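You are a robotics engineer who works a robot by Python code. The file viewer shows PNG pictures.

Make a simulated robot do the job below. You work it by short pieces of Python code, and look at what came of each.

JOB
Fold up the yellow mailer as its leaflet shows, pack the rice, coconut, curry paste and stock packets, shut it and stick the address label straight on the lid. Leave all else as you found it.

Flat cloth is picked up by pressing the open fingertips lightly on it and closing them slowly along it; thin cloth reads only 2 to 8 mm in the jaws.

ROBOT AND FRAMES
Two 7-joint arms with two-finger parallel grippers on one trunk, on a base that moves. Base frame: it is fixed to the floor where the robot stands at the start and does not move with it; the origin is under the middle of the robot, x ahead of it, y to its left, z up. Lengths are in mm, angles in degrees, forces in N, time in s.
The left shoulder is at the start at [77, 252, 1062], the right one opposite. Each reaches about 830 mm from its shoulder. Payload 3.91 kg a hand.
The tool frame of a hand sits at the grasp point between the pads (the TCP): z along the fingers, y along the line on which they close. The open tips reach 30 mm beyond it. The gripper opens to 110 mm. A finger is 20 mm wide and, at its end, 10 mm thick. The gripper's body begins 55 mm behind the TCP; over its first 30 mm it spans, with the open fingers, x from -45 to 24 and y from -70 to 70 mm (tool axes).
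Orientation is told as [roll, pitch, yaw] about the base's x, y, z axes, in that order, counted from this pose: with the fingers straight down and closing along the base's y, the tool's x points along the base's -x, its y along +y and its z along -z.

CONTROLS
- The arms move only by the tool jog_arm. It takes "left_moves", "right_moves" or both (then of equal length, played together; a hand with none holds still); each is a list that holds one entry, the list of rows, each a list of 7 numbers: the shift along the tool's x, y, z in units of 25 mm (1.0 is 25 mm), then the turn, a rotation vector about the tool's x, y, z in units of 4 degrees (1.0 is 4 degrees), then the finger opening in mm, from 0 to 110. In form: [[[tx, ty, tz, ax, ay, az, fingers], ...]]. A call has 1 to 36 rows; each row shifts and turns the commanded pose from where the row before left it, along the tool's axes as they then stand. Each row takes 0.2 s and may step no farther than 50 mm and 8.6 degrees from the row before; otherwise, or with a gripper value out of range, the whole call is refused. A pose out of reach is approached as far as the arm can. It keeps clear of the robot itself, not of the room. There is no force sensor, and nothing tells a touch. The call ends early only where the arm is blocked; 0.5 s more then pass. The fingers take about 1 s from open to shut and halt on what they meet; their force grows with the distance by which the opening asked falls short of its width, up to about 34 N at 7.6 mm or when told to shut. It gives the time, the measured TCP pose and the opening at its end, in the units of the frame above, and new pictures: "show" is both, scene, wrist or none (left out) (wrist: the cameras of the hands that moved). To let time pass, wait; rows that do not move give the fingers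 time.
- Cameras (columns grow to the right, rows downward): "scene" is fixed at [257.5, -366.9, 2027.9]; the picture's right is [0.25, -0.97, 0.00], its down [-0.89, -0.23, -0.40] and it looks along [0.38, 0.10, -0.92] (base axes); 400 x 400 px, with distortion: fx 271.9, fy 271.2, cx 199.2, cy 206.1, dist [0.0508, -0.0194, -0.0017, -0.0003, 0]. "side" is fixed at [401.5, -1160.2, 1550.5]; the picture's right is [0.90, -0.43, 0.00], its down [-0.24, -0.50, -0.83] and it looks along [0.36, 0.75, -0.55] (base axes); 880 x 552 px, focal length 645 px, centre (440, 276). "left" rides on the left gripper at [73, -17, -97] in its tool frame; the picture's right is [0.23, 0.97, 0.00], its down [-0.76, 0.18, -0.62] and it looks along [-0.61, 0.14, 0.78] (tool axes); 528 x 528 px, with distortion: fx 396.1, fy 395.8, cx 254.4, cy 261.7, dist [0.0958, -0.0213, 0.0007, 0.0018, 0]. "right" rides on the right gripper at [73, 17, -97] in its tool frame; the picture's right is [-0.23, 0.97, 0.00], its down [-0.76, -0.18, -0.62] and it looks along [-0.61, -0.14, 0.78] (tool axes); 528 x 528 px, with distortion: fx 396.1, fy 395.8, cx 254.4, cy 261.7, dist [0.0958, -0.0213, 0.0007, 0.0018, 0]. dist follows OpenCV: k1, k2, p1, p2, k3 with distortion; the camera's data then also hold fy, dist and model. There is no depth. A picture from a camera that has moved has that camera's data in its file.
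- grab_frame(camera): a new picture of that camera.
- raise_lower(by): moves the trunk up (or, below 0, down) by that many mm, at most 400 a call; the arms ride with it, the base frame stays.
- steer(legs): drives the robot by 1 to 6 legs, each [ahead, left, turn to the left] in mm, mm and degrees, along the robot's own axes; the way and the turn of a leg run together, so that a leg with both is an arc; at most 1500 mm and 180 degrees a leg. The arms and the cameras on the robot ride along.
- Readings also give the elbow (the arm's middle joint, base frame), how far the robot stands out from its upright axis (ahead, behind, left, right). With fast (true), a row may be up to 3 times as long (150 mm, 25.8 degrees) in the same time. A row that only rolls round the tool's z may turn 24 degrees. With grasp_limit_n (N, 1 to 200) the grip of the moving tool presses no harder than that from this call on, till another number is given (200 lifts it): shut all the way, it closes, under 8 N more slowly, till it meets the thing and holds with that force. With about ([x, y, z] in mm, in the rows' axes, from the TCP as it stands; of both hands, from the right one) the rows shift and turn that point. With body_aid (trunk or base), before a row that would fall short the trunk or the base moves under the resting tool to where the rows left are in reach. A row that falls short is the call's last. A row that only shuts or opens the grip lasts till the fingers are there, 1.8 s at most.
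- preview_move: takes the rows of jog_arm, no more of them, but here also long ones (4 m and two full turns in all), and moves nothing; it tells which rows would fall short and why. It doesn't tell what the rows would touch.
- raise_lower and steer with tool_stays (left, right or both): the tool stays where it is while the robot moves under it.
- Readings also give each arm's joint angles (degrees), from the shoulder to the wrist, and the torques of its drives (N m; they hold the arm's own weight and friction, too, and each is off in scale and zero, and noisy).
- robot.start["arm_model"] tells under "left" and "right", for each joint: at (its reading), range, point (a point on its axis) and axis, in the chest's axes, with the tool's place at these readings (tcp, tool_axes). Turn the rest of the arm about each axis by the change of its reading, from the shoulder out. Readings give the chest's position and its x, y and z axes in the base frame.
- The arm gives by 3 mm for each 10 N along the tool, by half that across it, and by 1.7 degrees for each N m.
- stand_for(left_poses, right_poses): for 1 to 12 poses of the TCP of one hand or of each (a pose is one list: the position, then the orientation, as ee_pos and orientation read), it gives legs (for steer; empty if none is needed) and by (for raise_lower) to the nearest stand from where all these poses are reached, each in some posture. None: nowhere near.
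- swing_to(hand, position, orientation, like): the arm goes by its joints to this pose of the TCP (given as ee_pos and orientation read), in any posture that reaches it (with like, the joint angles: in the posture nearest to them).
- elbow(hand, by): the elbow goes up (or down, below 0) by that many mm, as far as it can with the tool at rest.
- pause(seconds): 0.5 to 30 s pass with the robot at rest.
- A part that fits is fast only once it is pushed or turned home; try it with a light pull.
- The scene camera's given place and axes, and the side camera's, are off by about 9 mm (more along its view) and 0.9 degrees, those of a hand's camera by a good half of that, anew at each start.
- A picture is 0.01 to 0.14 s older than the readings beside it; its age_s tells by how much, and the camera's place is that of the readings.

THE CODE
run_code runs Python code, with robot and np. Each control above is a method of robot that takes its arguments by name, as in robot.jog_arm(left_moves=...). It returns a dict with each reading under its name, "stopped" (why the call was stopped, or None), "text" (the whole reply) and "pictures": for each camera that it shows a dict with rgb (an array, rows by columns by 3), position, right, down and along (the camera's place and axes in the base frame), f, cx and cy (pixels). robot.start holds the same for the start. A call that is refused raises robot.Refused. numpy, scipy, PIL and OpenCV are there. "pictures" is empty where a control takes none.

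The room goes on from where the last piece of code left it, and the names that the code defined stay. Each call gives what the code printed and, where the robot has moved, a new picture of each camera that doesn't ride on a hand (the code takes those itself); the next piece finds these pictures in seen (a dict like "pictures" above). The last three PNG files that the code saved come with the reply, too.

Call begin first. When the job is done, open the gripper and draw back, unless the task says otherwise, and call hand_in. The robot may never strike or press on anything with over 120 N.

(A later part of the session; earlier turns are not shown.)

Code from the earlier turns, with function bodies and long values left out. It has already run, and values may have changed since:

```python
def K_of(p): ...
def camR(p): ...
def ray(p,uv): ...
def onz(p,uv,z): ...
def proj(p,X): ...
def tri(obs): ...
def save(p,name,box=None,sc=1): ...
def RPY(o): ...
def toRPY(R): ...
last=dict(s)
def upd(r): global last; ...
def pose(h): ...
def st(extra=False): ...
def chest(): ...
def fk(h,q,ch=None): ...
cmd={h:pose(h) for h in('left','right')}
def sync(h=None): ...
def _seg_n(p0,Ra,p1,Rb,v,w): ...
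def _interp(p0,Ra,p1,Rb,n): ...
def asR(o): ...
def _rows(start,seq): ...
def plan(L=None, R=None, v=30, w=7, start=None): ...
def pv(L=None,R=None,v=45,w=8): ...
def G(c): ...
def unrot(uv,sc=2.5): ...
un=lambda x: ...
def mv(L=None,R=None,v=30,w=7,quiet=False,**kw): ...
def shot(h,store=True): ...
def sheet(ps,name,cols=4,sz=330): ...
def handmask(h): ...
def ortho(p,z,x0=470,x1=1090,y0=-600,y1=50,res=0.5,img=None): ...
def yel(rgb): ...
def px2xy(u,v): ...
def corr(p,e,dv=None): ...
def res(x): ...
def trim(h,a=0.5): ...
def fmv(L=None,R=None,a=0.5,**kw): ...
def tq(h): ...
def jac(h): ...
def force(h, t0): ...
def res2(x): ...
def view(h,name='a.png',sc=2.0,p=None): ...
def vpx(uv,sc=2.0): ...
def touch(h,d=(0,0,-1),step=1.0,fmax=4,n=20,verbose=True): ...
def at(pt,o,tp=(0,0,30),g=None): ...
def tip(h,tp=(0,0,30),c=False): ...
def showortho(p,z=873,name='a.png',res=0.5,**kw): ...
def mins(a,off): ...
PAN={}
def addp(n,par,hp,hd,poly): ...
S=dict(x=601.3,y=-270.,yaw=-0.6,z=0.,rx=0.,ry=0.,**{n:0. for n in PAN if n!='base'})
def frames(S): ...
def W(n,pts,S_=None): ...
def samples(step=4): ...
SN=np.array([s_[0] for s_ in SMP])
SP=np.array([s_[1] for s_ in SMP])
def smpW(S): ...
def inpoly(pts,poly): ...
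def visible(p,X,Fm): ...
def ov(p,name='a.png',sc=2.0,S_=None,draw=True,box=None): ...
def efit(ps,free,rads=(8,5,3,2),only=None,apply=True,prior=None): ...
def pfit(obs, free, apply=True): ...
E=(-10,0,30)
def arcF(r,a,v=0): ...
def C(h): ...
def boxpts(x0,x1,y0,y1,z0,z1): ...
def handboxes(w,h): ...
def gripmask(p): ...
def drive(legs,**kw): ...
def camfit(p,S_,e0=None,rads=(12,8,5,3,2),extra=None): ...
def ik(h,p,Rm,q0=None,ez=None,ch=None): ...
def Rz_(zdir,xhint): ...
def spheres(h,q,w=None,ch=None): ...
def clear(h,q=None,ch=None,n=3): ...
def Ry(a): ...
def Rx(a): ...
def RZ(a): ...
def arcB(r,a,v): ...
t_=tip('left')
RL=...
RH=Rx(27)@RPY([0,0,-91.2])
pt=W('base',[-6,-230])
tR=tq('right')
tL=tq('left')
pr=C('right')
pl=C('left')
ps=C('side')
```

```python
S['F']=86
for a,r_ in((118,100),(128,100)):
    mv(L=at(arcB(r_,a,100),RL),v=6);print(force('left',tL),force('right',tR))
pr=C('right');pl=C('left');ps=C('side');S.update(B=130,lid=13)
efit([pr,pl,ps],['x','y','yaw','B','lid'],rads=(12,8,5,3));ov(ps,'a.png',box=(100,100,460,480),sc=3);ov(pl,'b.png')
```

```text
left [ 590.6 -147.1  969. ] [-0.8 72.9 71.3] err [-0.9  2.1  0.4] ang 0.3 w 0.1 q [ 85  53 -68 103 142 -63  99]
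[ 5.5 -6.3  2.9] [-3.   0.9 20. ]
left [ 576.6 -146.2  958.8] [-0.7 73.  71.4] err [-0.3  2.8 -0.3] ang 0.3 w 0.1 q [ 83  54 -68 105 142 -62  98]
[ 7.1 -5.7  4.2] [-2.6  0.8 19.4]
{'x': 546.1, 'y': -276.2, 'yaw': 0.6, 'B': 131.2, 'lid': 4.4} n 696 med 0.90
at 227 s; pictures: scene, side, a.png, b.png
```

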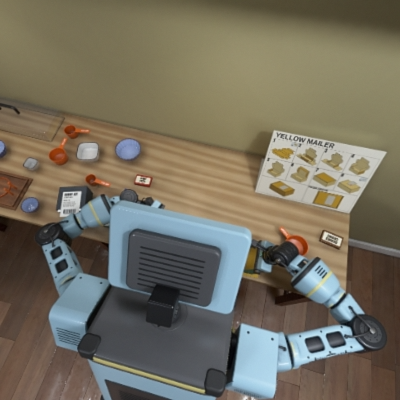

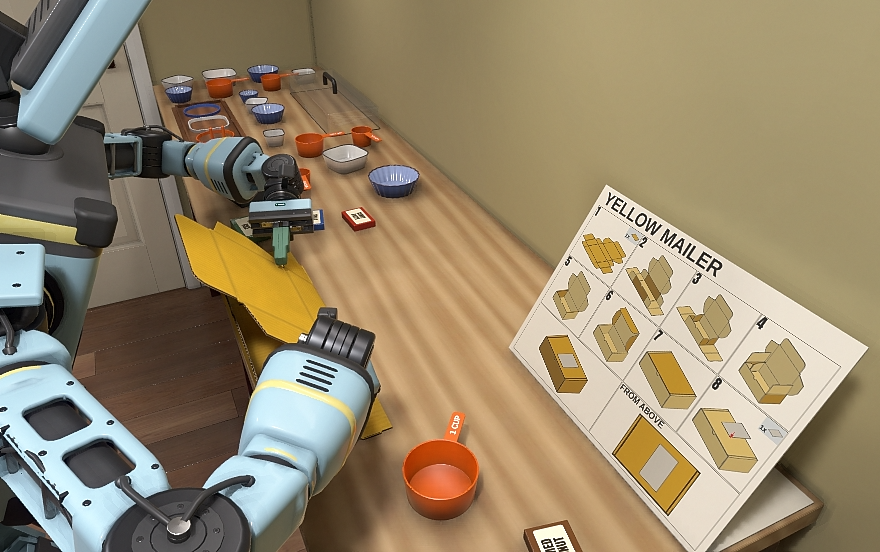

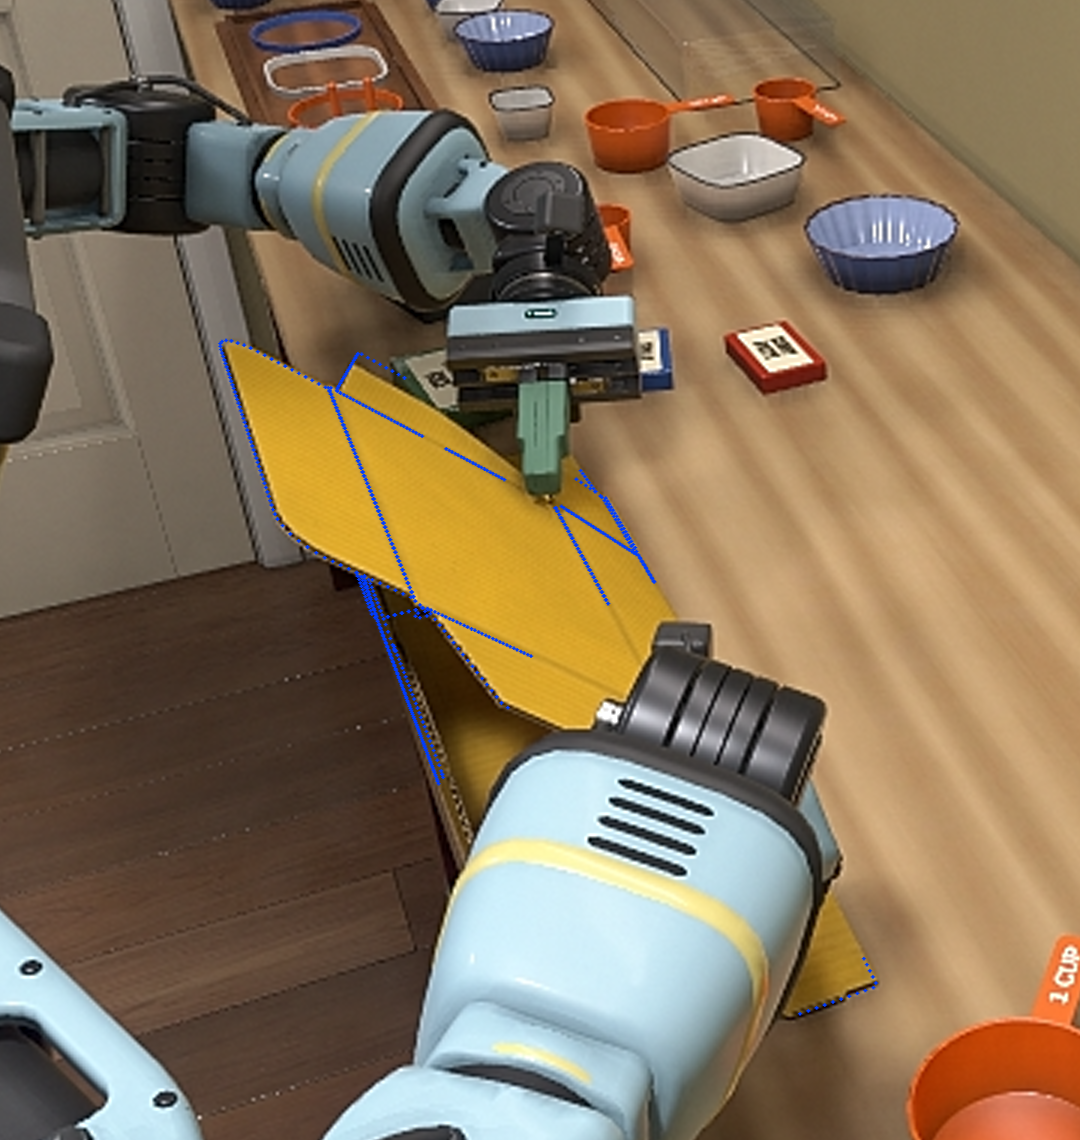

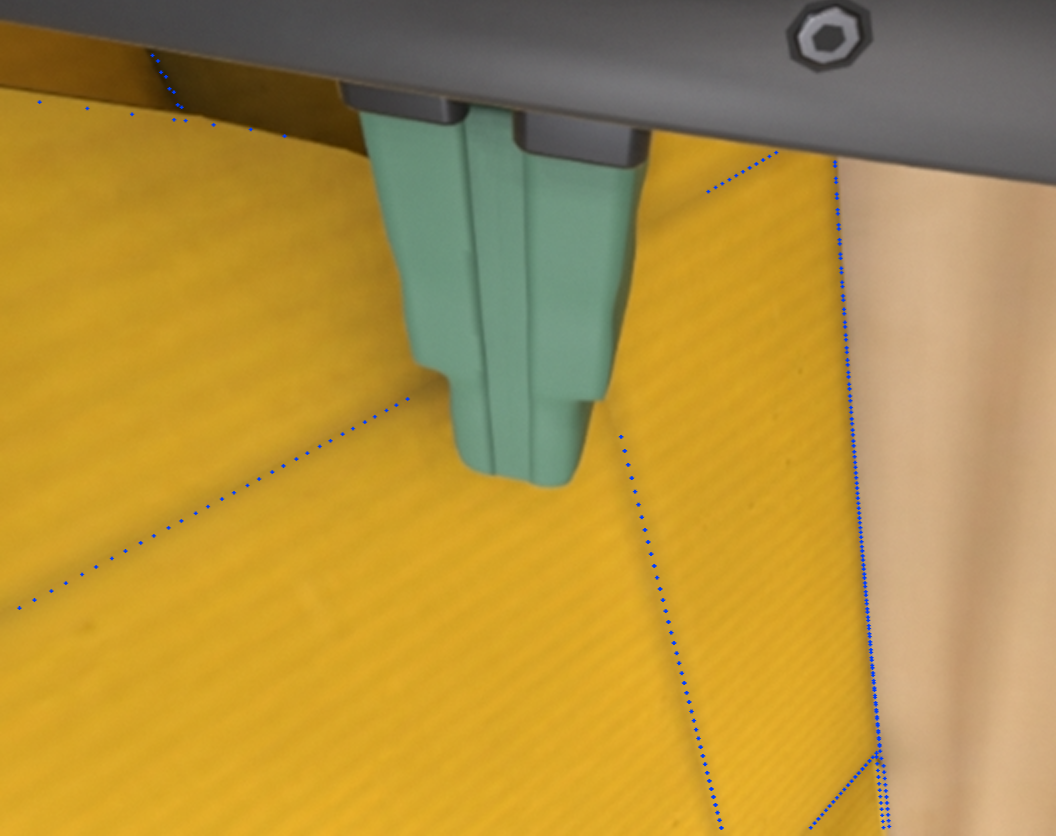

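```python
mv(L=at(arcB(98,130,100),RL),v=4);print(force('left',tL),force('right',tR))
mv(L=[at(arcB(102,a,100),RL) for a in(120,108,95,82,70,62)],v=7)
pr=C('right');pl=C('left');ps=C('side');S.update(B=88,lid=1)
efit([pr,pl,ps],['x','y','yaw','B','lid','T','DL'],rads=(12,8,5,3));ov(ps,'a.png',box=(160,100,460,480),sc=3);ov(pl,'b.png')
```

```text
left [ 571.  -148.4  955.9] [-0.8 73.2 71.4] err [0.8 0.4 0.5] ang 0.5 w 0.1 q [ 82  55 -68 106 141 -61  98]
[ 8.2 -7.9  5. ] [-3.7  0.2 21.1]
left [ 681.1 -145.9  970.3] [-0.5 73.  71.3] err [-0.   1.8 -0. ] ang 0.3 w 0.1 q [ 90  41 -67  78 142 -76  95]
{'x': 546.0, 'y': -278.7, 'yaw': 0.8, 'B': 96.1, 'lid': -7.5, 'T': -0.0, 'DL': -23.5} n 899 med 0.94
at 233 s; pictures: scene, side, a.png, b.png
```

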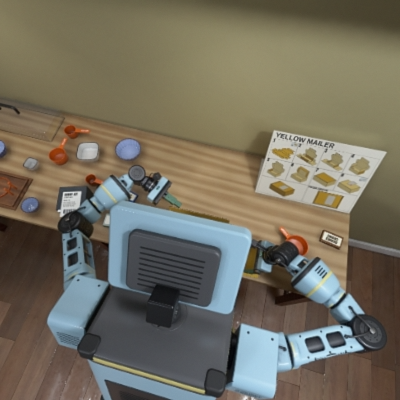

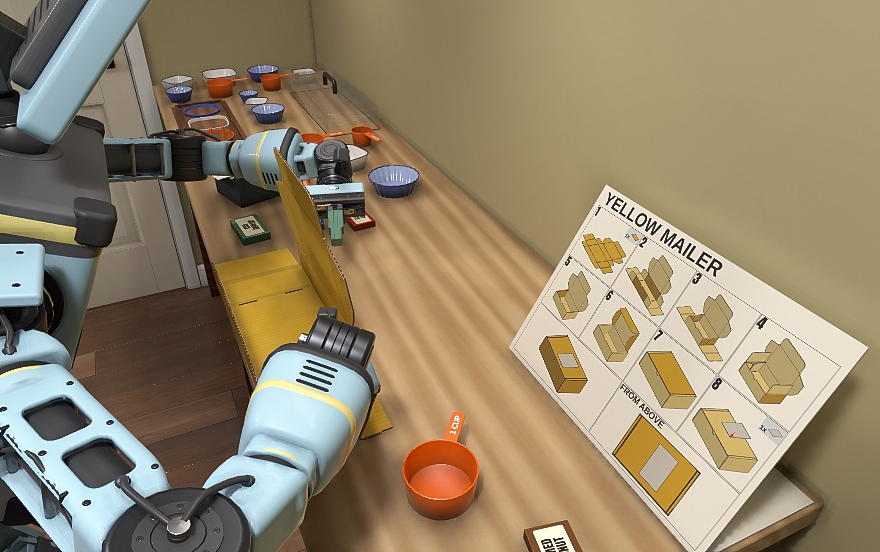

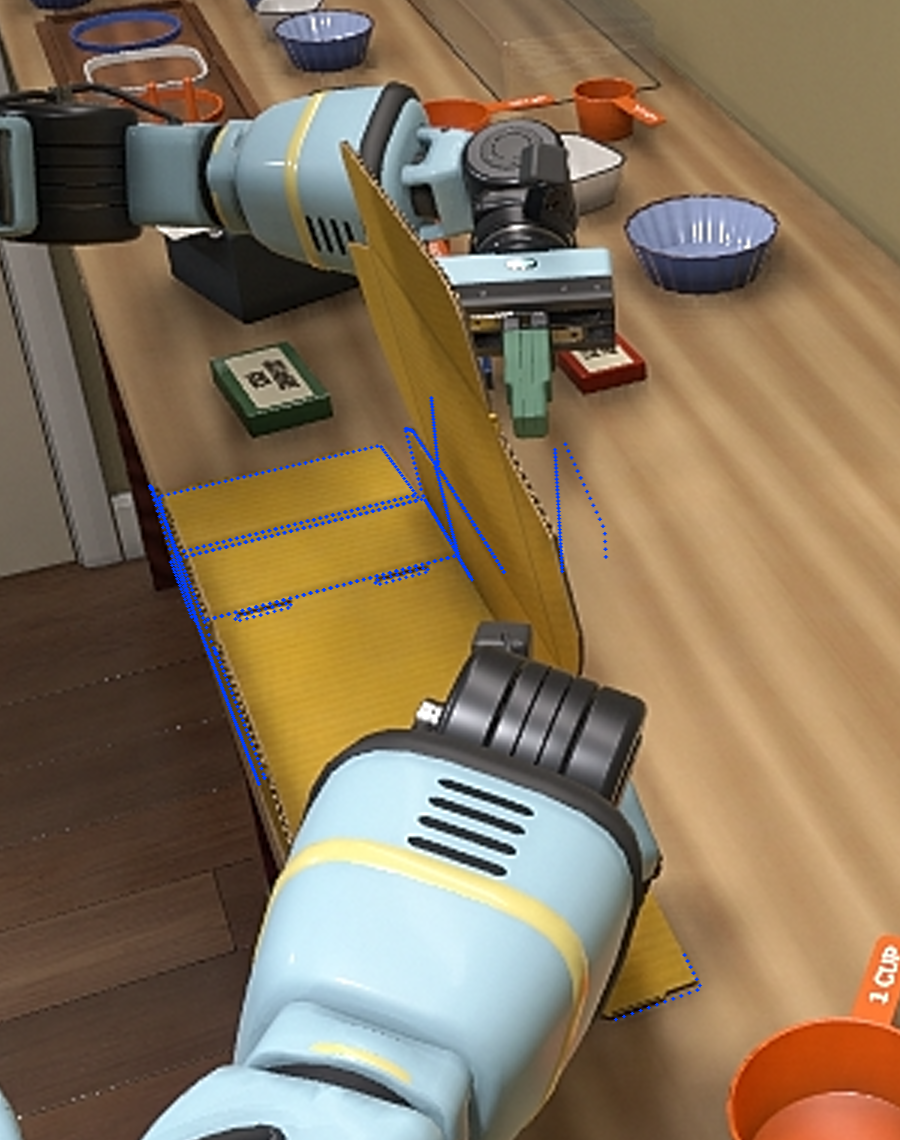

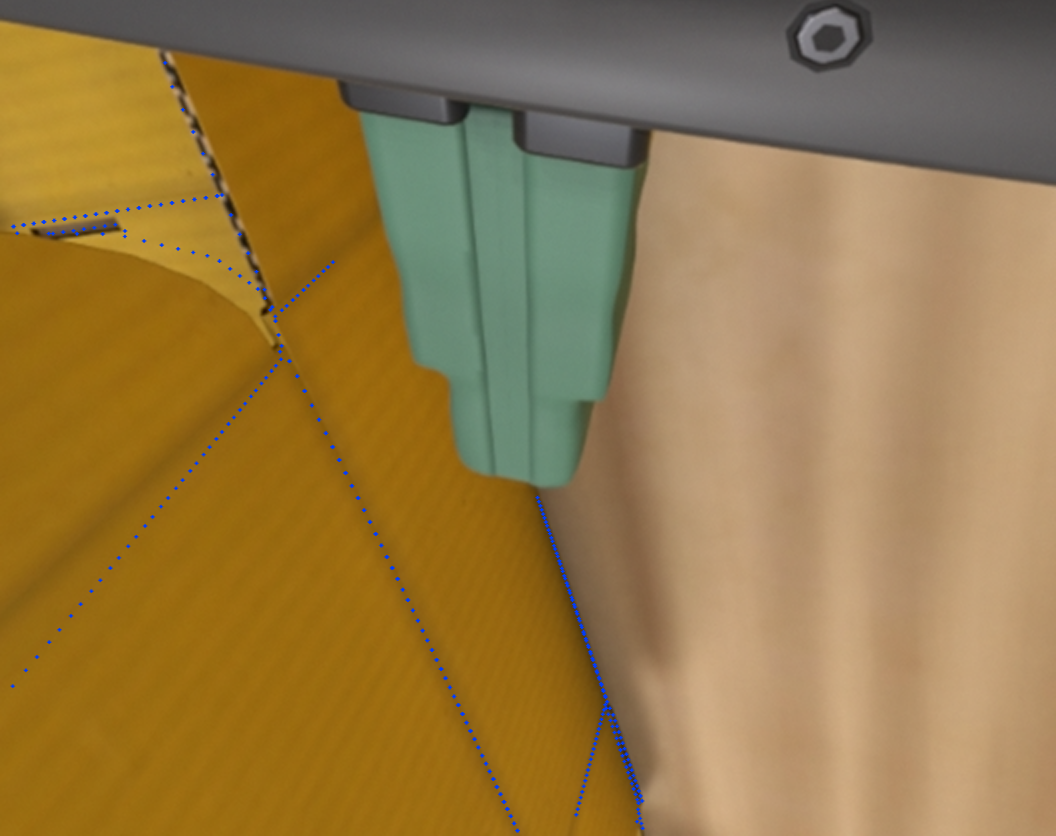

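```python
mv(R=at([pt[0],pt[1],900],RH,(-10,0,30)),v=6);trim('right')
fmv(L=at([690,-20,1030],RL),R=at([520,-520,1040],Rx(15)@RPY([0,0,-60]),g=90),v=20)
fmv(L=([520,0,1060],[-10,-5,-55],90),R=([510,-540,1060],[10,-5,50],90))
pr=C('right');pl=C('left');ps=C('side');S.update(B=96,lid=2,DL=0,F=86,T=0)
efit([pr,pl,ps],['x','y','yaw','B','lid','T','DL','DR','F','eBL','eBR'],rads=(12,8,5,3,2));ov(pr,'a.png');ov(pl,'b.png')
```

```text
right [ 541.4 -508.7  932.2] [ -0.5  27.1 -91.3] err [-1.2  0.9  0.9] ang 0.1 w 100.5 q [107  72 -87 128 -80  65 -36]
left [ 697.1    7.9 1037.1] [-0.2 73.  71.7] err [-1.8  0.7 -1.8] ang 0.2 w 0.1 q [ 98  49 -64  63 148 -98  92]
right [ 520.1 -527.1 1069.7] [  7.7  12.8 -59. ] err [0.1 0.7 0.7] ang 0.2 w 90.5 q [125  69 -77 130 -67  90 -56]
left [ 518.9    0.1 1060.3] [ -9.9  -5.1 -54.8] err [-1.1  0.1  0.3] ang 0.3 w 89.2 q [ 106   66  -57  127  110 -105    9]
right [ 510.5 -539.8 1059.9] [10.4 -4.8 50.1] err [ 0.5  0.2 -0.1] ang 0.5 w 90.5 q [ 116   67  -68  129  -67   99 -165]
{'x': 545.9, 'y': -276.7, 'yaw': 0.5, 'B': 96.0, 'lid': 6.5, 'T': 12.0, 'DL': 1.2, 'DR': -19.9, 'F': 87.3, 'eBL': -1.1, 'eBR': -1.7} n 1016 med 0.49
at 242 s; pictures: scene, side, a.png, b.png
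```

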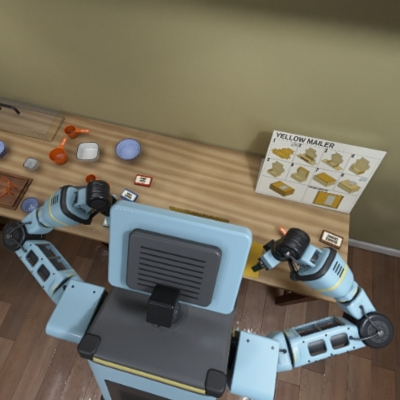

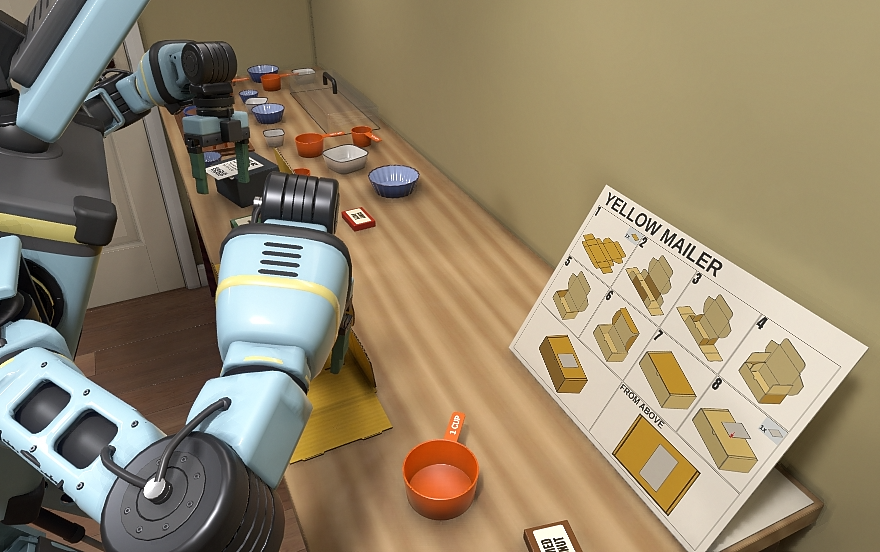

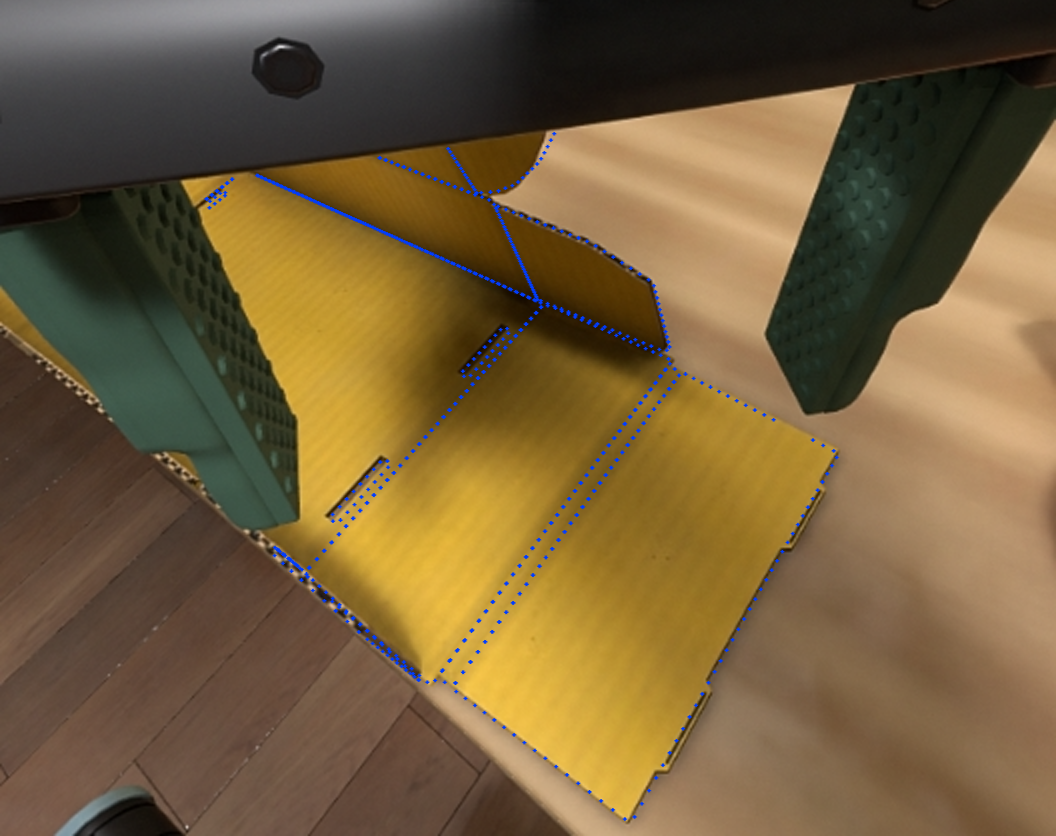

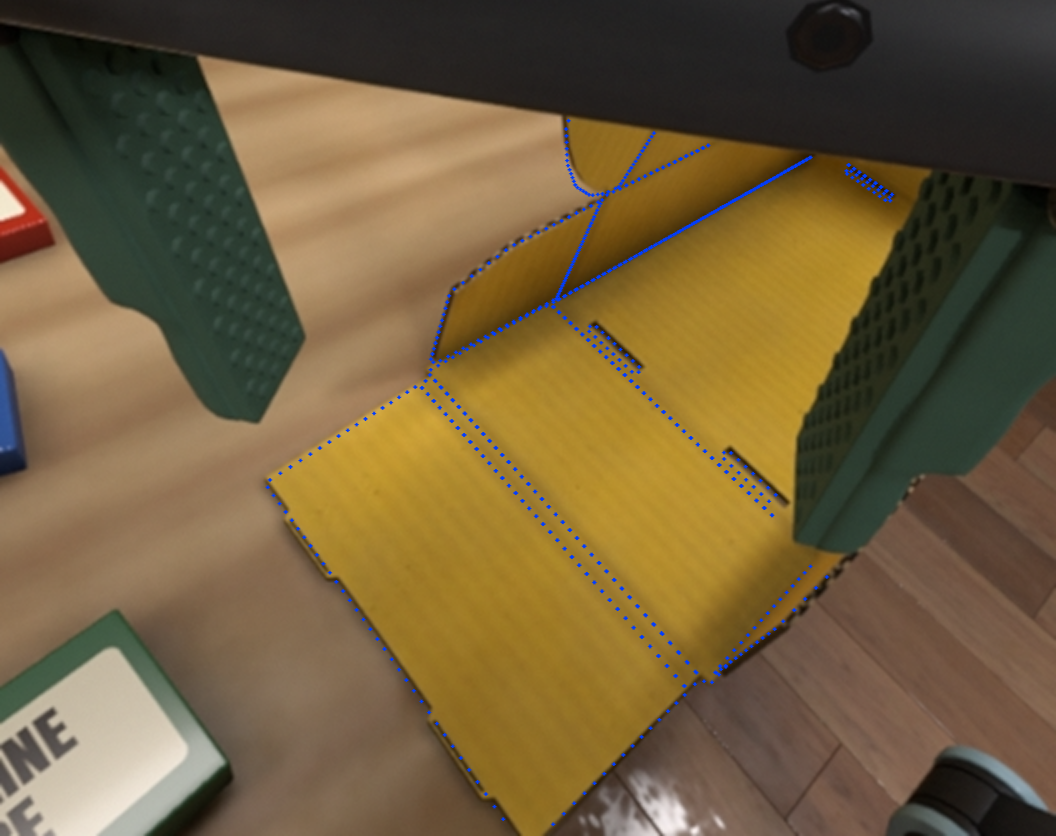

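```python
ZT=870.3;TH=2.8
S.update(DR=0,T=0,lid=5)
ptL=W('base',[-10,70])
fmv(L=([ptL[0],ptL[1]+30,1020],[0,0,-89.5],60))
fmv(L=([ptL[0],ptL[1],915],),v=15)
mv(L=([ptL[0],ptL[1],908],));tL=tq('left')
mv(L=([ptL[0],ptL[1],896],),v=4);print(force('left',tL))
RP=RPY([0,-55,0])
fmv(R=at([530,-430,1100],RP,g=0))
fmv(R=at(arcB(215,112,-80),RP));print(tip('right'))
pr=C('right');ps=C('side')
efit([pr,ps],['B','lid','T','DR'],rads=(12,8,5,3,2));ov(pr,'a.png');ov(ps,'b.png',box=(160,100,460,480),sc=3)
```

```text
left [ 535.3 -176.  1020.5] [  0.    0.1 -89.3] err [0.1 0.8 0.5] ang 0.2 w 60.3 q [ 116   32  -77  123   97 -101    3]
left [ 535.9 -206.   913.1] [  0.    0.  -89.3] err [ 0.7  0.8 -1.9] ang 0.1 w 60.3 q [106  27 -86 121  82 -94   4]
left [ 535.3 -205.9  907.2] [  0.    0.  -89.3] err [ 0.1  0.9 -0.8] ang 0.1 w 60.3 q [105  27 -87 121  81 -94   4]
left [ 535.2 -206.5  902.6] [  0.   -0.1 -89.5] err [0.  0.3 6.6] ang 0.2 w 60.3 q [105  27 -88 120  80 -92   4]
[ 0.  2. 13.]
STOPPED None ['right hand out of reach, approached as far as the arm can: row 5 (row 5: joint 4 at its end (1 is at the shoulder); short by 6.0 mm and 4.0 degrees)']
right [ 511.4 -494.4 1086.1] [  0.8 -23.9  30.7] err [0. 0. 0.] ang 0.0 w 0.0 q [ 121   66  -66  144  -83   89 -132]
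STOPPED None ['right hand out of reach, approached as far as the arm can: row 1 (row 1: joint 4 at its end (1 is at the shoulder); short by 18.0 mm and 6.0 degrees)']
right [ 510.  -493.3 1086.7] [  0.6 -24.4  30.8] err [0. 0. 0.] ang 0.0 w 0.0 q [ 125   67  -68  144  -82   88 -132]
[ 520.5 -486.7 1059.4]
{'B': 96.2, 'lid': 1.0, 'T': 8.9, 'DR': 3.6} n 397 med 0.76
at 250 s; pictures: scene, side, a.png, b.png
```

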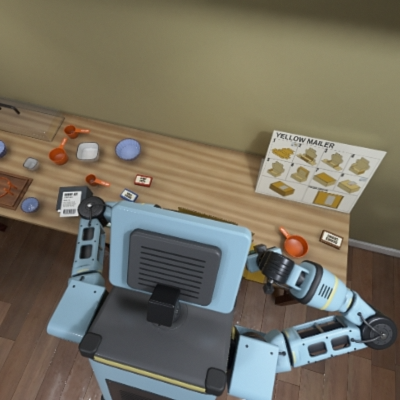

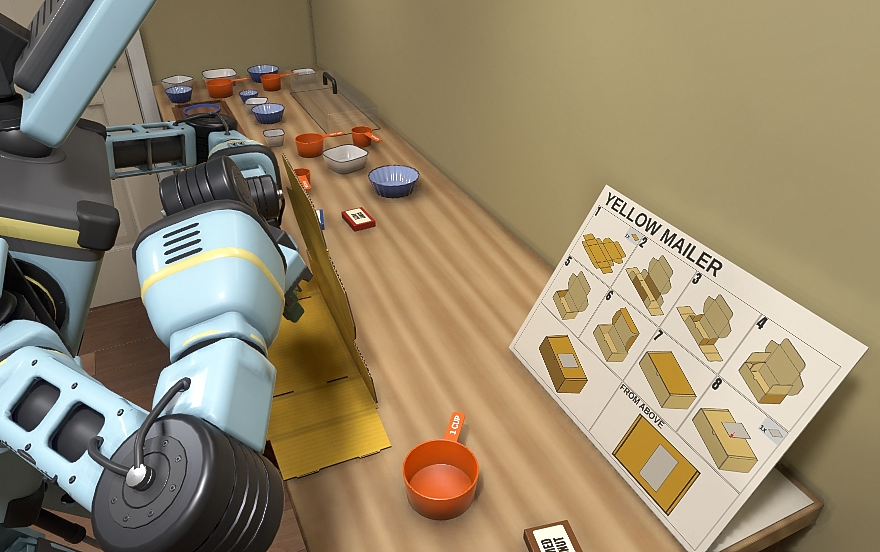

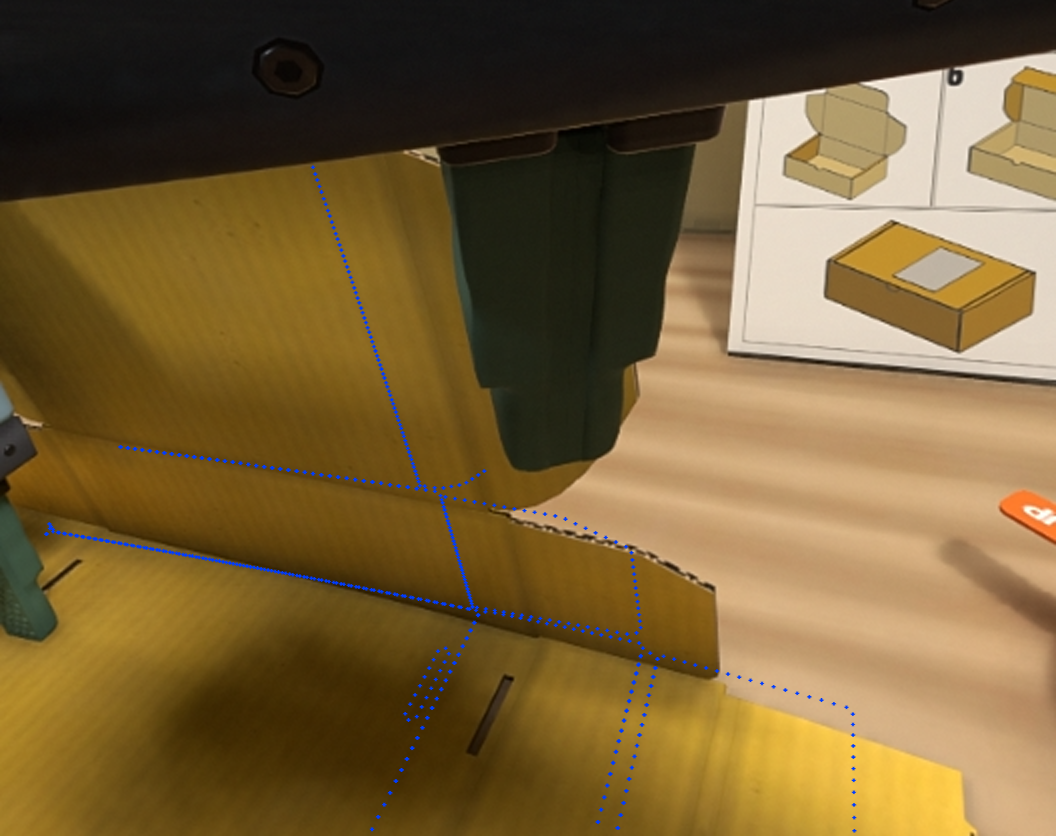

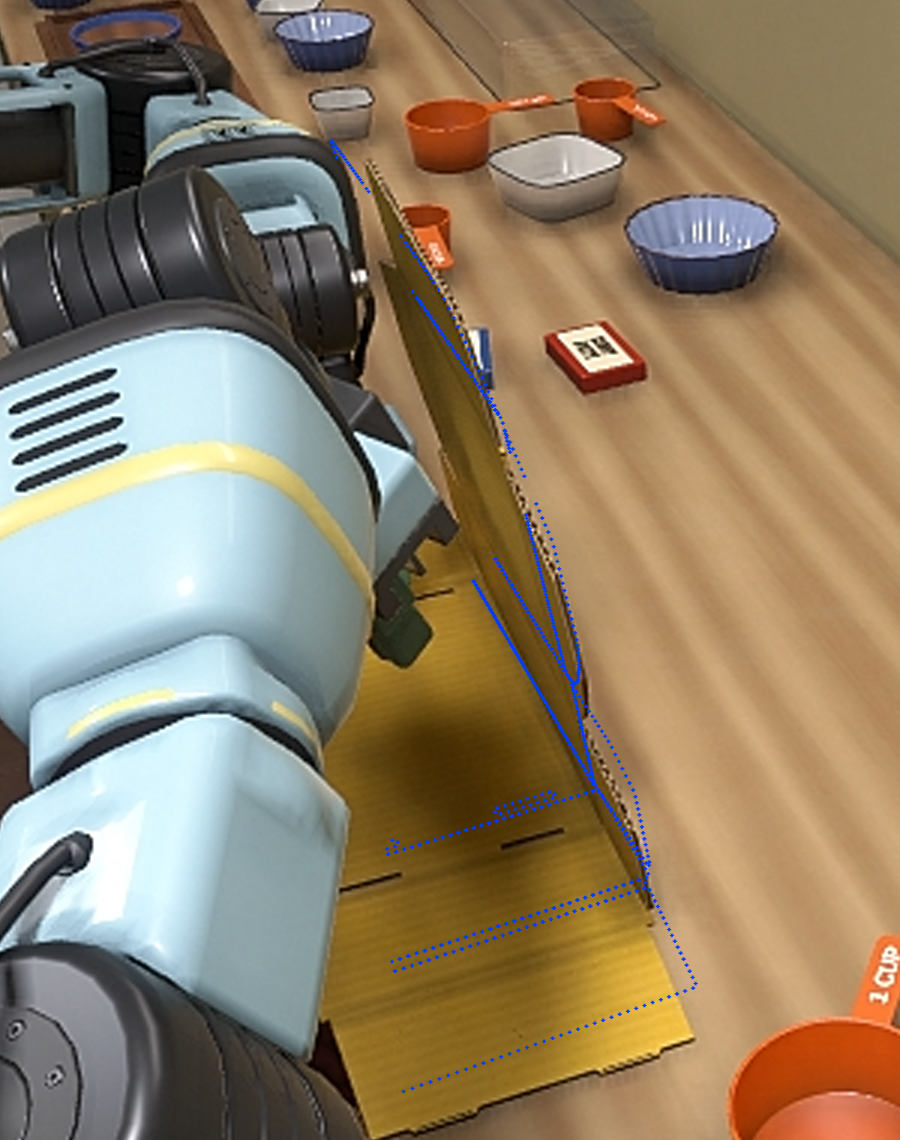

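```python
pl=C('left');S.update(B=96,lid=4,T=0,DR=0)
pfit([(pr,'eBR',(81.5,-195),vpx((718,677))),(pr,'eBR',(134.5,-195),vpx((715,588))),(pr,'IR',(72.5,-274.3),vpx((962,771))),(pr,'base',(58.3,-116.5),vpx((509,677))),(pr,'base',(58.3,116.5),vpx((80,561))),(ps,'IR',(72.5,-274.3),(160+693/3,100+1038/3))],['x','y','yaw','B'])
efit([pr,pl,ps],['x','y','yaw','B','lid','T','F'],rads=(8,5,3,2));ov(pr,'a.png')
def panpts(S_=None,step=8,skip=()):
    Fm=frames(S_ or S);X=[];N=[]
    for n,pn in PAN.items():
        if n in skip: continue
        if 'grid' not in pn:
            q=pn['poly'];g=np.array([[a,b,0] for a in np.arange(q[:,0].min(),q[:,0].max(),step) for b in np.arange(q[:,1].min(),q[:,1].max(),step)])
            pn['grid']=np.r_[g[inpoly(g,q)],SP[SN==n],q]
        X.append(pn['grid']@Fm[n][0].T+Fm[n][1]);N+=[n]*len(pn['grid'])
    return np.concatenate(X),np.array(N)
def dbox(Q,x0,x1,y0,y1,z0,z1):
    d=np.maximum(np.array([x0,y0,z0])-Q,Q-np.array([x1,y1,z1]));return np.linalg.norm(np.maximum(d,0),axis=1)+np.minimum(d.max(1),0)
def hclear(h,p_,Rm,w,X,N,q=None,fingers=True):
    Q=(X-p_)@Rm;o={};cy=-17 if h=='left' else 17
    parts={'body':(-45,24,-70,70,-100,-55),'wrist':(-40,40,-45,45,-150,-100),'cam':(55,98,cy-22,cy+22,-128,-82),'stalk':(20,70,cy-15,cy+15,-150,-110)}
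    if fingers:
        for g in(1,-1):
            for nm,t_,z0,z1 in(('tip',10,10,30),('fing',16,-20,10),('fing2',21,-55,-20)):
                parts[nm+'+-'[g<0]]=(-10,10,*sorted((g*w/2,g*(w/2+t_))),z0,z1)
    out=[]
    for nm,b in parts.items():
        d=dbox(Q,*b);i=d.argmin();out.append((d[i],nm,N[i]))
    sp=[(p_+Rm@[0,0,-190],62,'j6')] if q is None else [a for a in spheres(h,q) if a[2][:4] in('fore','uppe')]
    for c,r_,nm in sp:
        d=np.linalg.norm(X-c,axis=1)-r_;i=d.argmin();out.append((d[i],nm,N[i]))
    return sorted(out)
def chk(L=None,R=None,fingers=True,skip=(),S_=None,v=25,w=8,n=3):
    seq=plan(L,R,v,w);X,N=panpts(S_,skip=skip);worst=1e9
    for h in seq:
        q=np.array(last[h+'_joint angles']);best={};emax=0;ob=[]
        for k,(p_,Rm,g) in enumerate(seq[h]):
            q,e=ik(h,p_,Rm,q);emax=max(emax,e)
            for d,a,b in hclear(h,p_,Rm,g,X,N,q,fingers)[:4]:
                if d<best.get((a,b),(1e9,))[0]: best[(a,b)]=(d,k)
            ob.append(clear(h,q,n=1)[0])
        bs=sorted((round(float(d)),a,str(b),k) for (a,b),(d,k) in best.items())[:n];worst=min(worst,bs[0][0],min(ob)[0])
        print(h,'rows',len(seq[h]),'mailer',bs,'room',min(ob),'ik %.0f'%emax,'q',np.round(q).astype(int))
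    return worst
chk(L=(None,),R=(None,),skip=('base',))
print(W('base',[[-79.3,-123],[-79.3,123]]),W('IR',[[-73,-274]]))
```

```text
{'x': 545.7, 'y': -305.5, 'yaw': -2.3, 'B': 97.2} [-0.7  0.4  0.5  0.1  1.6 -0.6 -0.3  0.  -1.1 -1.5  0.6  1.7]
{'x': 545.4, 'y': -305.0, 'yaw': -2.4, 'B': 96.7, 'lid': 0.3, 'T': 6.4, 'F': 86.0} n 1095 med 0.50
left rows 1 mailer [(5, 'body', 'F', 0), (12, 'fore1.0', 'lid', 0), (13, 'tip+', 'OL', 0)] room (81, 'body', 'table') ik 0 q [105  27 -88 120  80 -92   3]
right rows 1 mailer [(61, 'tip-', 'DR', 0), (66, 'tip+', 'DR', 0), (68, 'fing-', 'DR', 0)] room (241, 'body', 'cup') ik 3 q [ 124   66  -67  143  -82   88 -132]
[[ 461.1 -424.6  871.7]
 [ 471.3 -178.8  871.7]] [[ 461.1 -575.7  871.7]]
at 250 s; pictures: a.png
```

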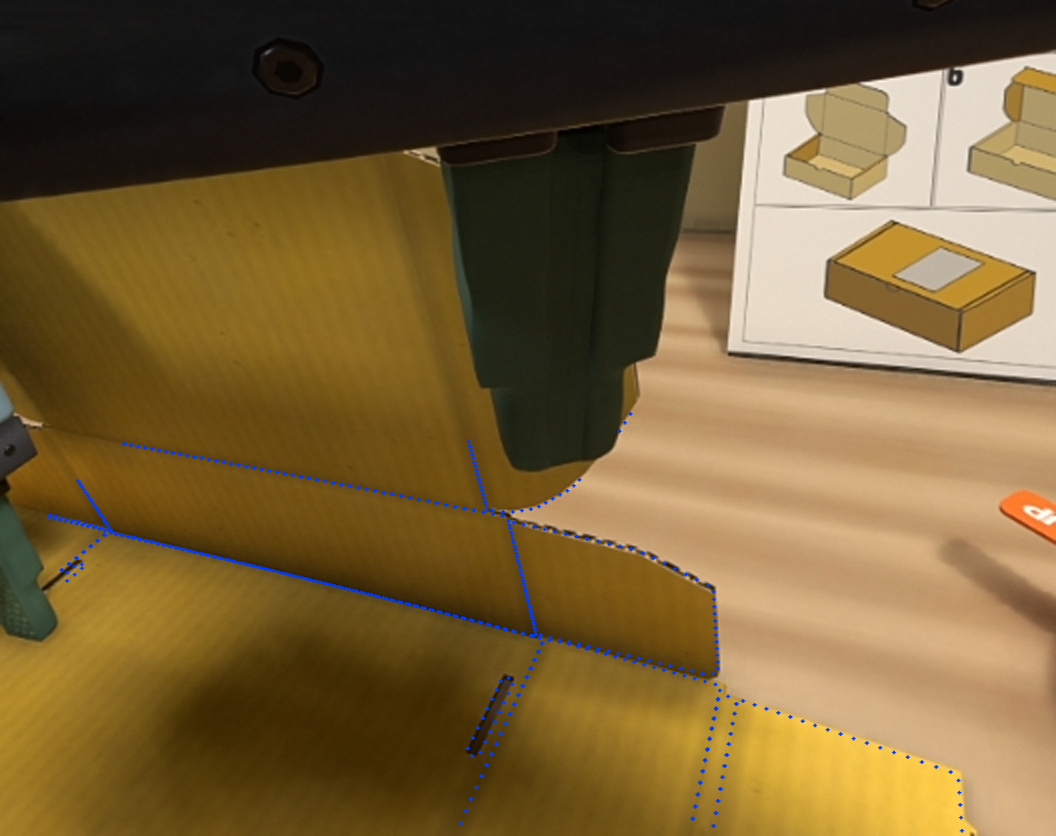

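```python
RP=RPY([0,-25,-2.4])
p0=at(arcB(210,110,-80),RP,E,0)
chk(R=[at([530,-470,1075],RPY([0,-22,10]),E,0),p0])
fmv(R=[at([530,-470,1075],RPY([0,-22,10]),E,0),p0],v=15)
tR=tq('right')
for a in(95,80,70,61):
    mv(R=at(arcB(210,a,-80),RP,E),v=10,quiet=True);print(a,force('right',tR))
pr=C('right');ps=C('side');S.update(B=71,lid=-14,T=0)
efit([pr,ps],['B','lid','T'],rads=(14,8,5,3,2));ov(pr,'a.png')
mv(R=[at(arcB(210,a,-80),RP,E) for a in(70,80,90,100,110)],v=10,quiet=True)
pr=C('right');ps=C('side');S.update(B=90,lid=0)
efit([pr,ps],['x','y','yaw','B','lid','T'],rads=(14,8,5,3,2));ov(pr,'b.png')
```

```text
right rows 7 mailer [(33, 'body', 'T', 6), (48, 'tip+', 'lid', 6), (48, 'tip-', 'lid', 6)] room (251, 'body', 'cup') ik 3 q [133  33 -78 135 -90 101 -76]
right [ 529.3 -384.6 1089.8] [ -0.3 -24.9  -2.1] err [ 1.4 -0.3 -2.2] ang 0.3 w 0.0 q [135  33 -81 135 -89  99 -77]
95 [ 1.5 -0.6 -4.7]
80 [ 2.5 -0.2 -6.5]
70 [ 5.5  0.6 -8. ]
61 [  6.1   0.8 -10.4]
{'B': 64.9, 'lid': -6.7, 'T': 4.4} n 559 med 0.52
{'x': 544.9, 'y': -299.7, 'yaw': -2.1, 'B': 106.1, 'lid': -28.6, 'T': 35.8} n 668 med 0.50
at 263 s; pictures: scene, side, a.png, b.png
```

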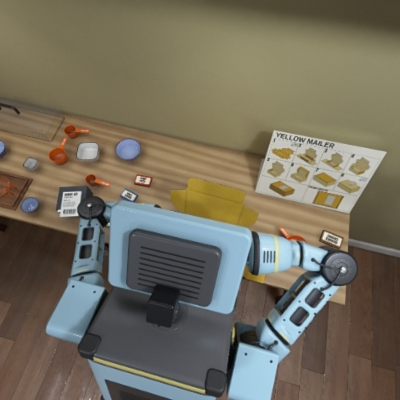

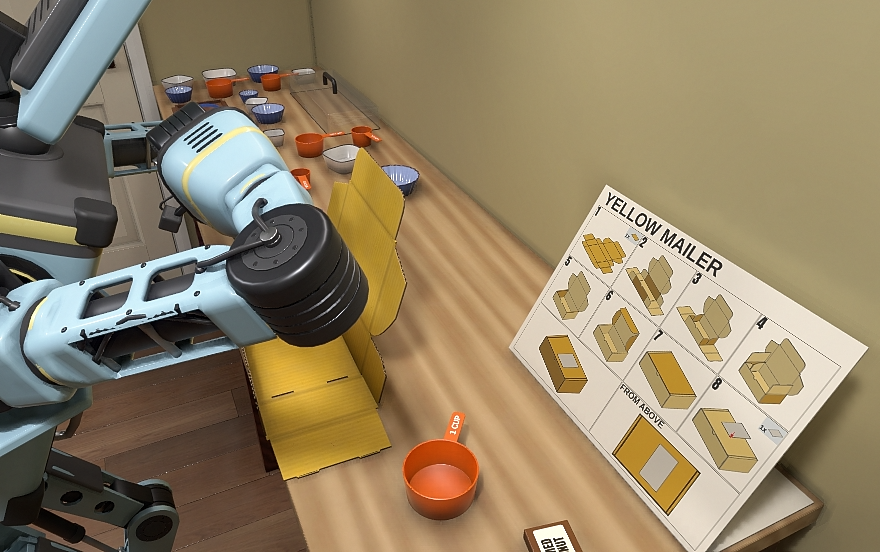

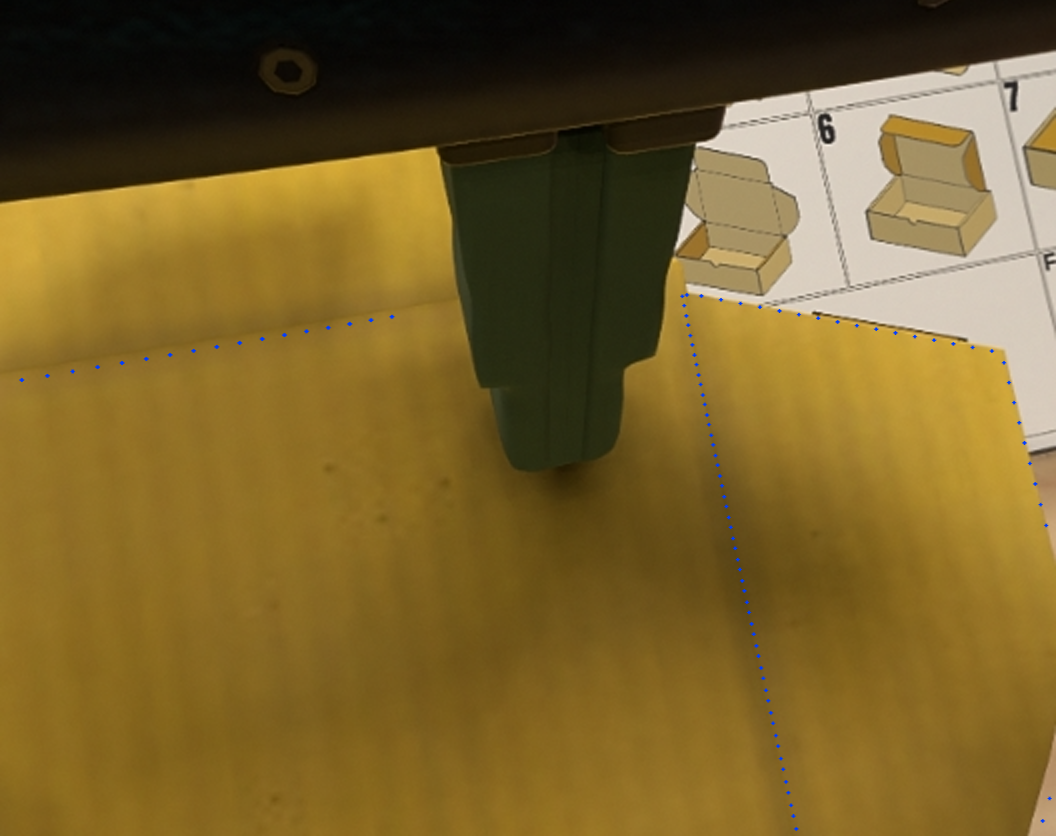

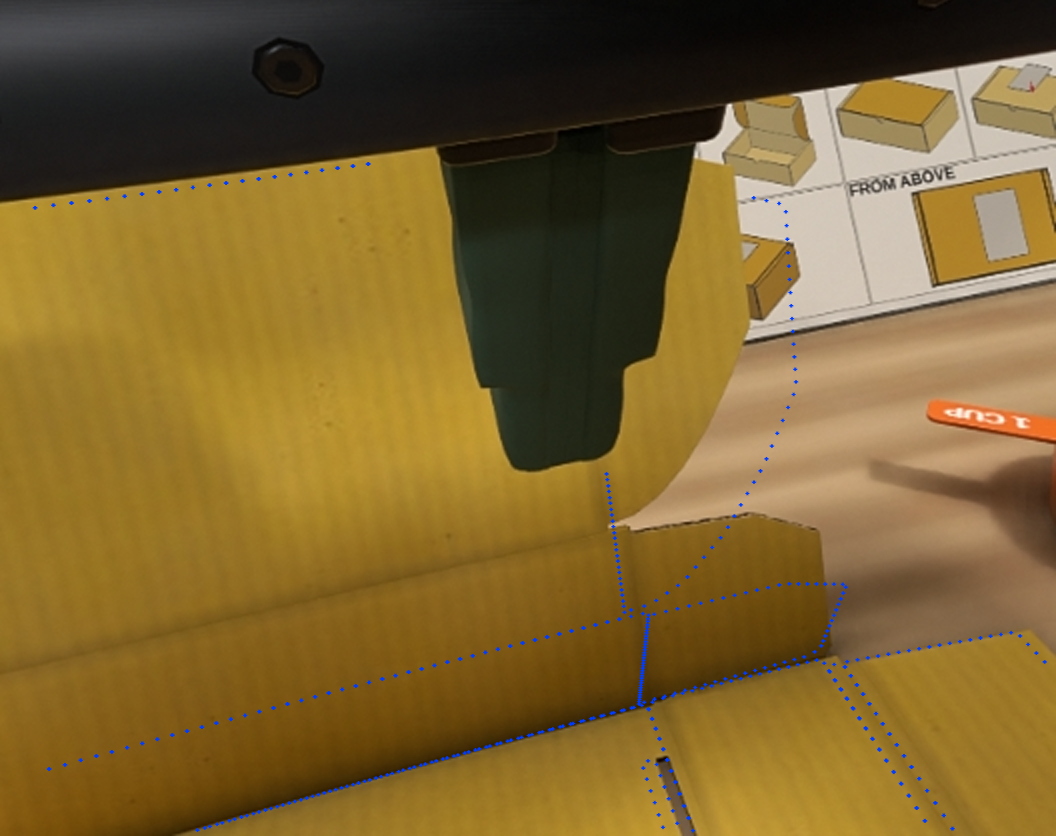

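```python
S.update(x=545.4,y=-305,yaw=-2.4,B=75,lid=0,T=0)
pfit([(pr,'eBR',(134.5,-195),vpx((819,531))),(pr,'B',(152.3,-120),vpx((629,526))),(pr,'DR',(277.5,-176.3),vpx((733,166))),(pr,'DR',(219,-176.3),vpx((750,322))),(pr,'IR',(72.5,-274.3),vpx((1030,631))),(pr,'base',(58.3,-116.5),vpx((662,759)))],['x','y','B','lid'])
efit([pr,ps],['x','y','yaw','B','lid','T'],rads=(5,3,2));ov(pr,'b.png')
```

```text
{'x': 544.7, 'y': -304.9, 'B': 75.0, 'lid': -3.5} [ 0.3  1.7  0.1 -0.7  0.4 -0.3 -0.2 -1.9 -0.4 -0.  -0.2  0.6]
{'x': 544.8, 'y': -304.8, 'yaw': -2.2, 'B': 74.8, 'lid': -2.4, 'T': -0.7} n 1031 med 0.49
at 263 s; pictures: b.png
```

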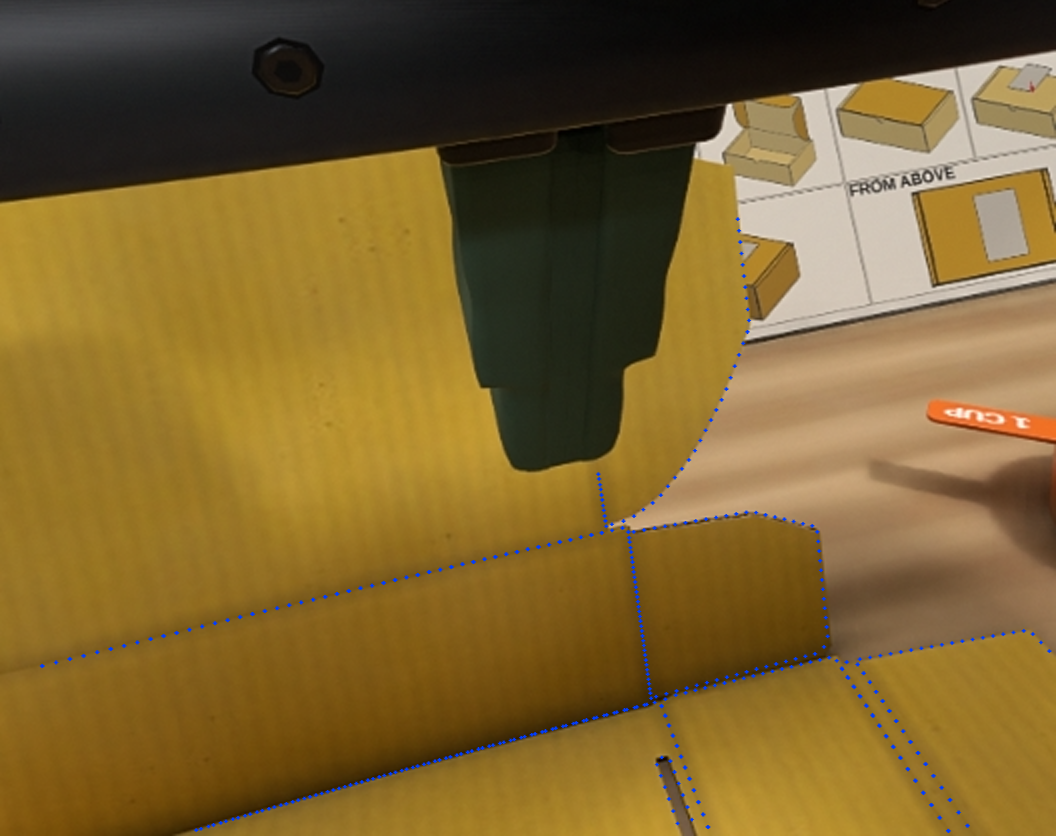

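```python
S['T']=0
mv(L=([535,-206,1010],),v=12);trim('left')
chk(L=([520,0,1050],[0,0,-60],60));fmv(L=([520,0,1050],[0,0,-60],60))
def pinchF(h,v,lean=0):
    gp=W('F',[-79.3-45,v]);o=RPY([0,0,S['yaw']-90]);k=h[0].upper()
    fmv(**{k:([gp[0],gp[1],1000],o,30)})
    mv(**{k:([gp[0],gp[1],922],)},v=12)
    mv(**{k:(None,None,0)},quiet=True);upd(robot.pause(seconds=0.6));print('grip',last[h+'_gripper_width'])
def slide(h,x,y,yaw,dz=1.0):
    c,Rm=cmd[h];Rd=RZ(yaw-S['yaw']);c0=np.array([S['x'],S['y'],0]);c1=np.array([x,y,0])
    mv(**{h[0].upper():(c1+Rd@(c-c0)+[0,0,dz],Rd@Rm)},v=6,w=1.5)
    S.update(x=x,y=y,yaw=yaw)
def letgo(h,up=85,g=30):
    k=h[0].upper();mv(**{k:(None,None,g)},quiet=True);upd(robot.pause(seconds=0.5))
    fmv(**{k:(cmd[h][0]+[0,0,up],)},v=15)
gp=W('F',[-79.3-45,-30])
chk(R=[([490,-380,1060],[0,-5,-45],30),([gp[0],gp[1],1000],[0,0,-92],30)])
fmv(R=([490,-380,1060],[0,-5,-45],30))
pinchF('right',-30);slide('right',560,-272,0);letgo('right')
pr=C('right');pl=C('left');ps=C('side');efit([pr,pl,ps],['x','y','yaw','B','lid','F']);ov(pl,'a.png')
```

```text
left [ 535.6 -205.8 1009.4] [  0.   -0.1 -89.5] err [ 0.6  0.2 -0.6] ang 0.2 w 60.2 q [ 116   26  -78  120   95 -100    5]
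left rows 9 mailer [(48, 'tip-', 'F', 0), (57, 'tip-', 'eFL', 2), (63, 'fing-', 'F', 0)] room (159, 'upper', 'disp') ik 0 q [ 118   65  -71  131  104 -105    8]
left [ 521.3    0.1 1049.7] [  0.   -0.2 -59.9] err [ 1.3  0.1 -0.3] ang 0.2 w 60.2 q [ 118   65  -71  131  104 -105    9]
right rows 12 mailer [(28, 'tip-', 'F', 11), (30, 'tip+', 'F', 11), (46, 'fing-', 'F', 11)] room (185, 'body', 'table') ik 0 q [130  23 -92 132 -78  84  20]
right [ 492.  -381.3 1059.6] [  0.1  -5.1 -45.2] err [ 2.  -1.3 -0.4] ang 0.2 w 29.8 q [131  31 -83 130 -74  97 -35]
right [ 461.1 -331.1 1000.2] [ -0.2  -0.2 -92.2] err [-0.1  0.4  0.2] ang 0.3 w 29.8 q [128  23 -91 132 -79  86  20]
right [ 461.5 -332.   922.4] [ -0.3  -0.2 -92.2] err [ 0.3 -0.5  0.4] ang 0.2 w 29.8 q [ 120   22 -100  132  -93   81   22]
grip 2.7
right [ 478.1 -301.7  922. ] [ -0.2  -0.3 -90.2] err [ 0.6  0.3 -1. ] ang 0.3 w 2.7 q [120  18 -99 125 -92  82  18]
right [ 477.6 -302.2 1008.6] [ -0.2  -0.2 -89.8] err [ 0.1 -0.2  0.6] ang 0.2 w 29.6 q [128  18 -90 125 -79  87  16]
{'x': 556.7, 'y': -272.2, 'yaw': 0.2, 'B': 77.4, 'lid': -1.8, 'F': 87.9} n 1323 med 0.49
at 279 s; pictures: scene, side, a.png
```

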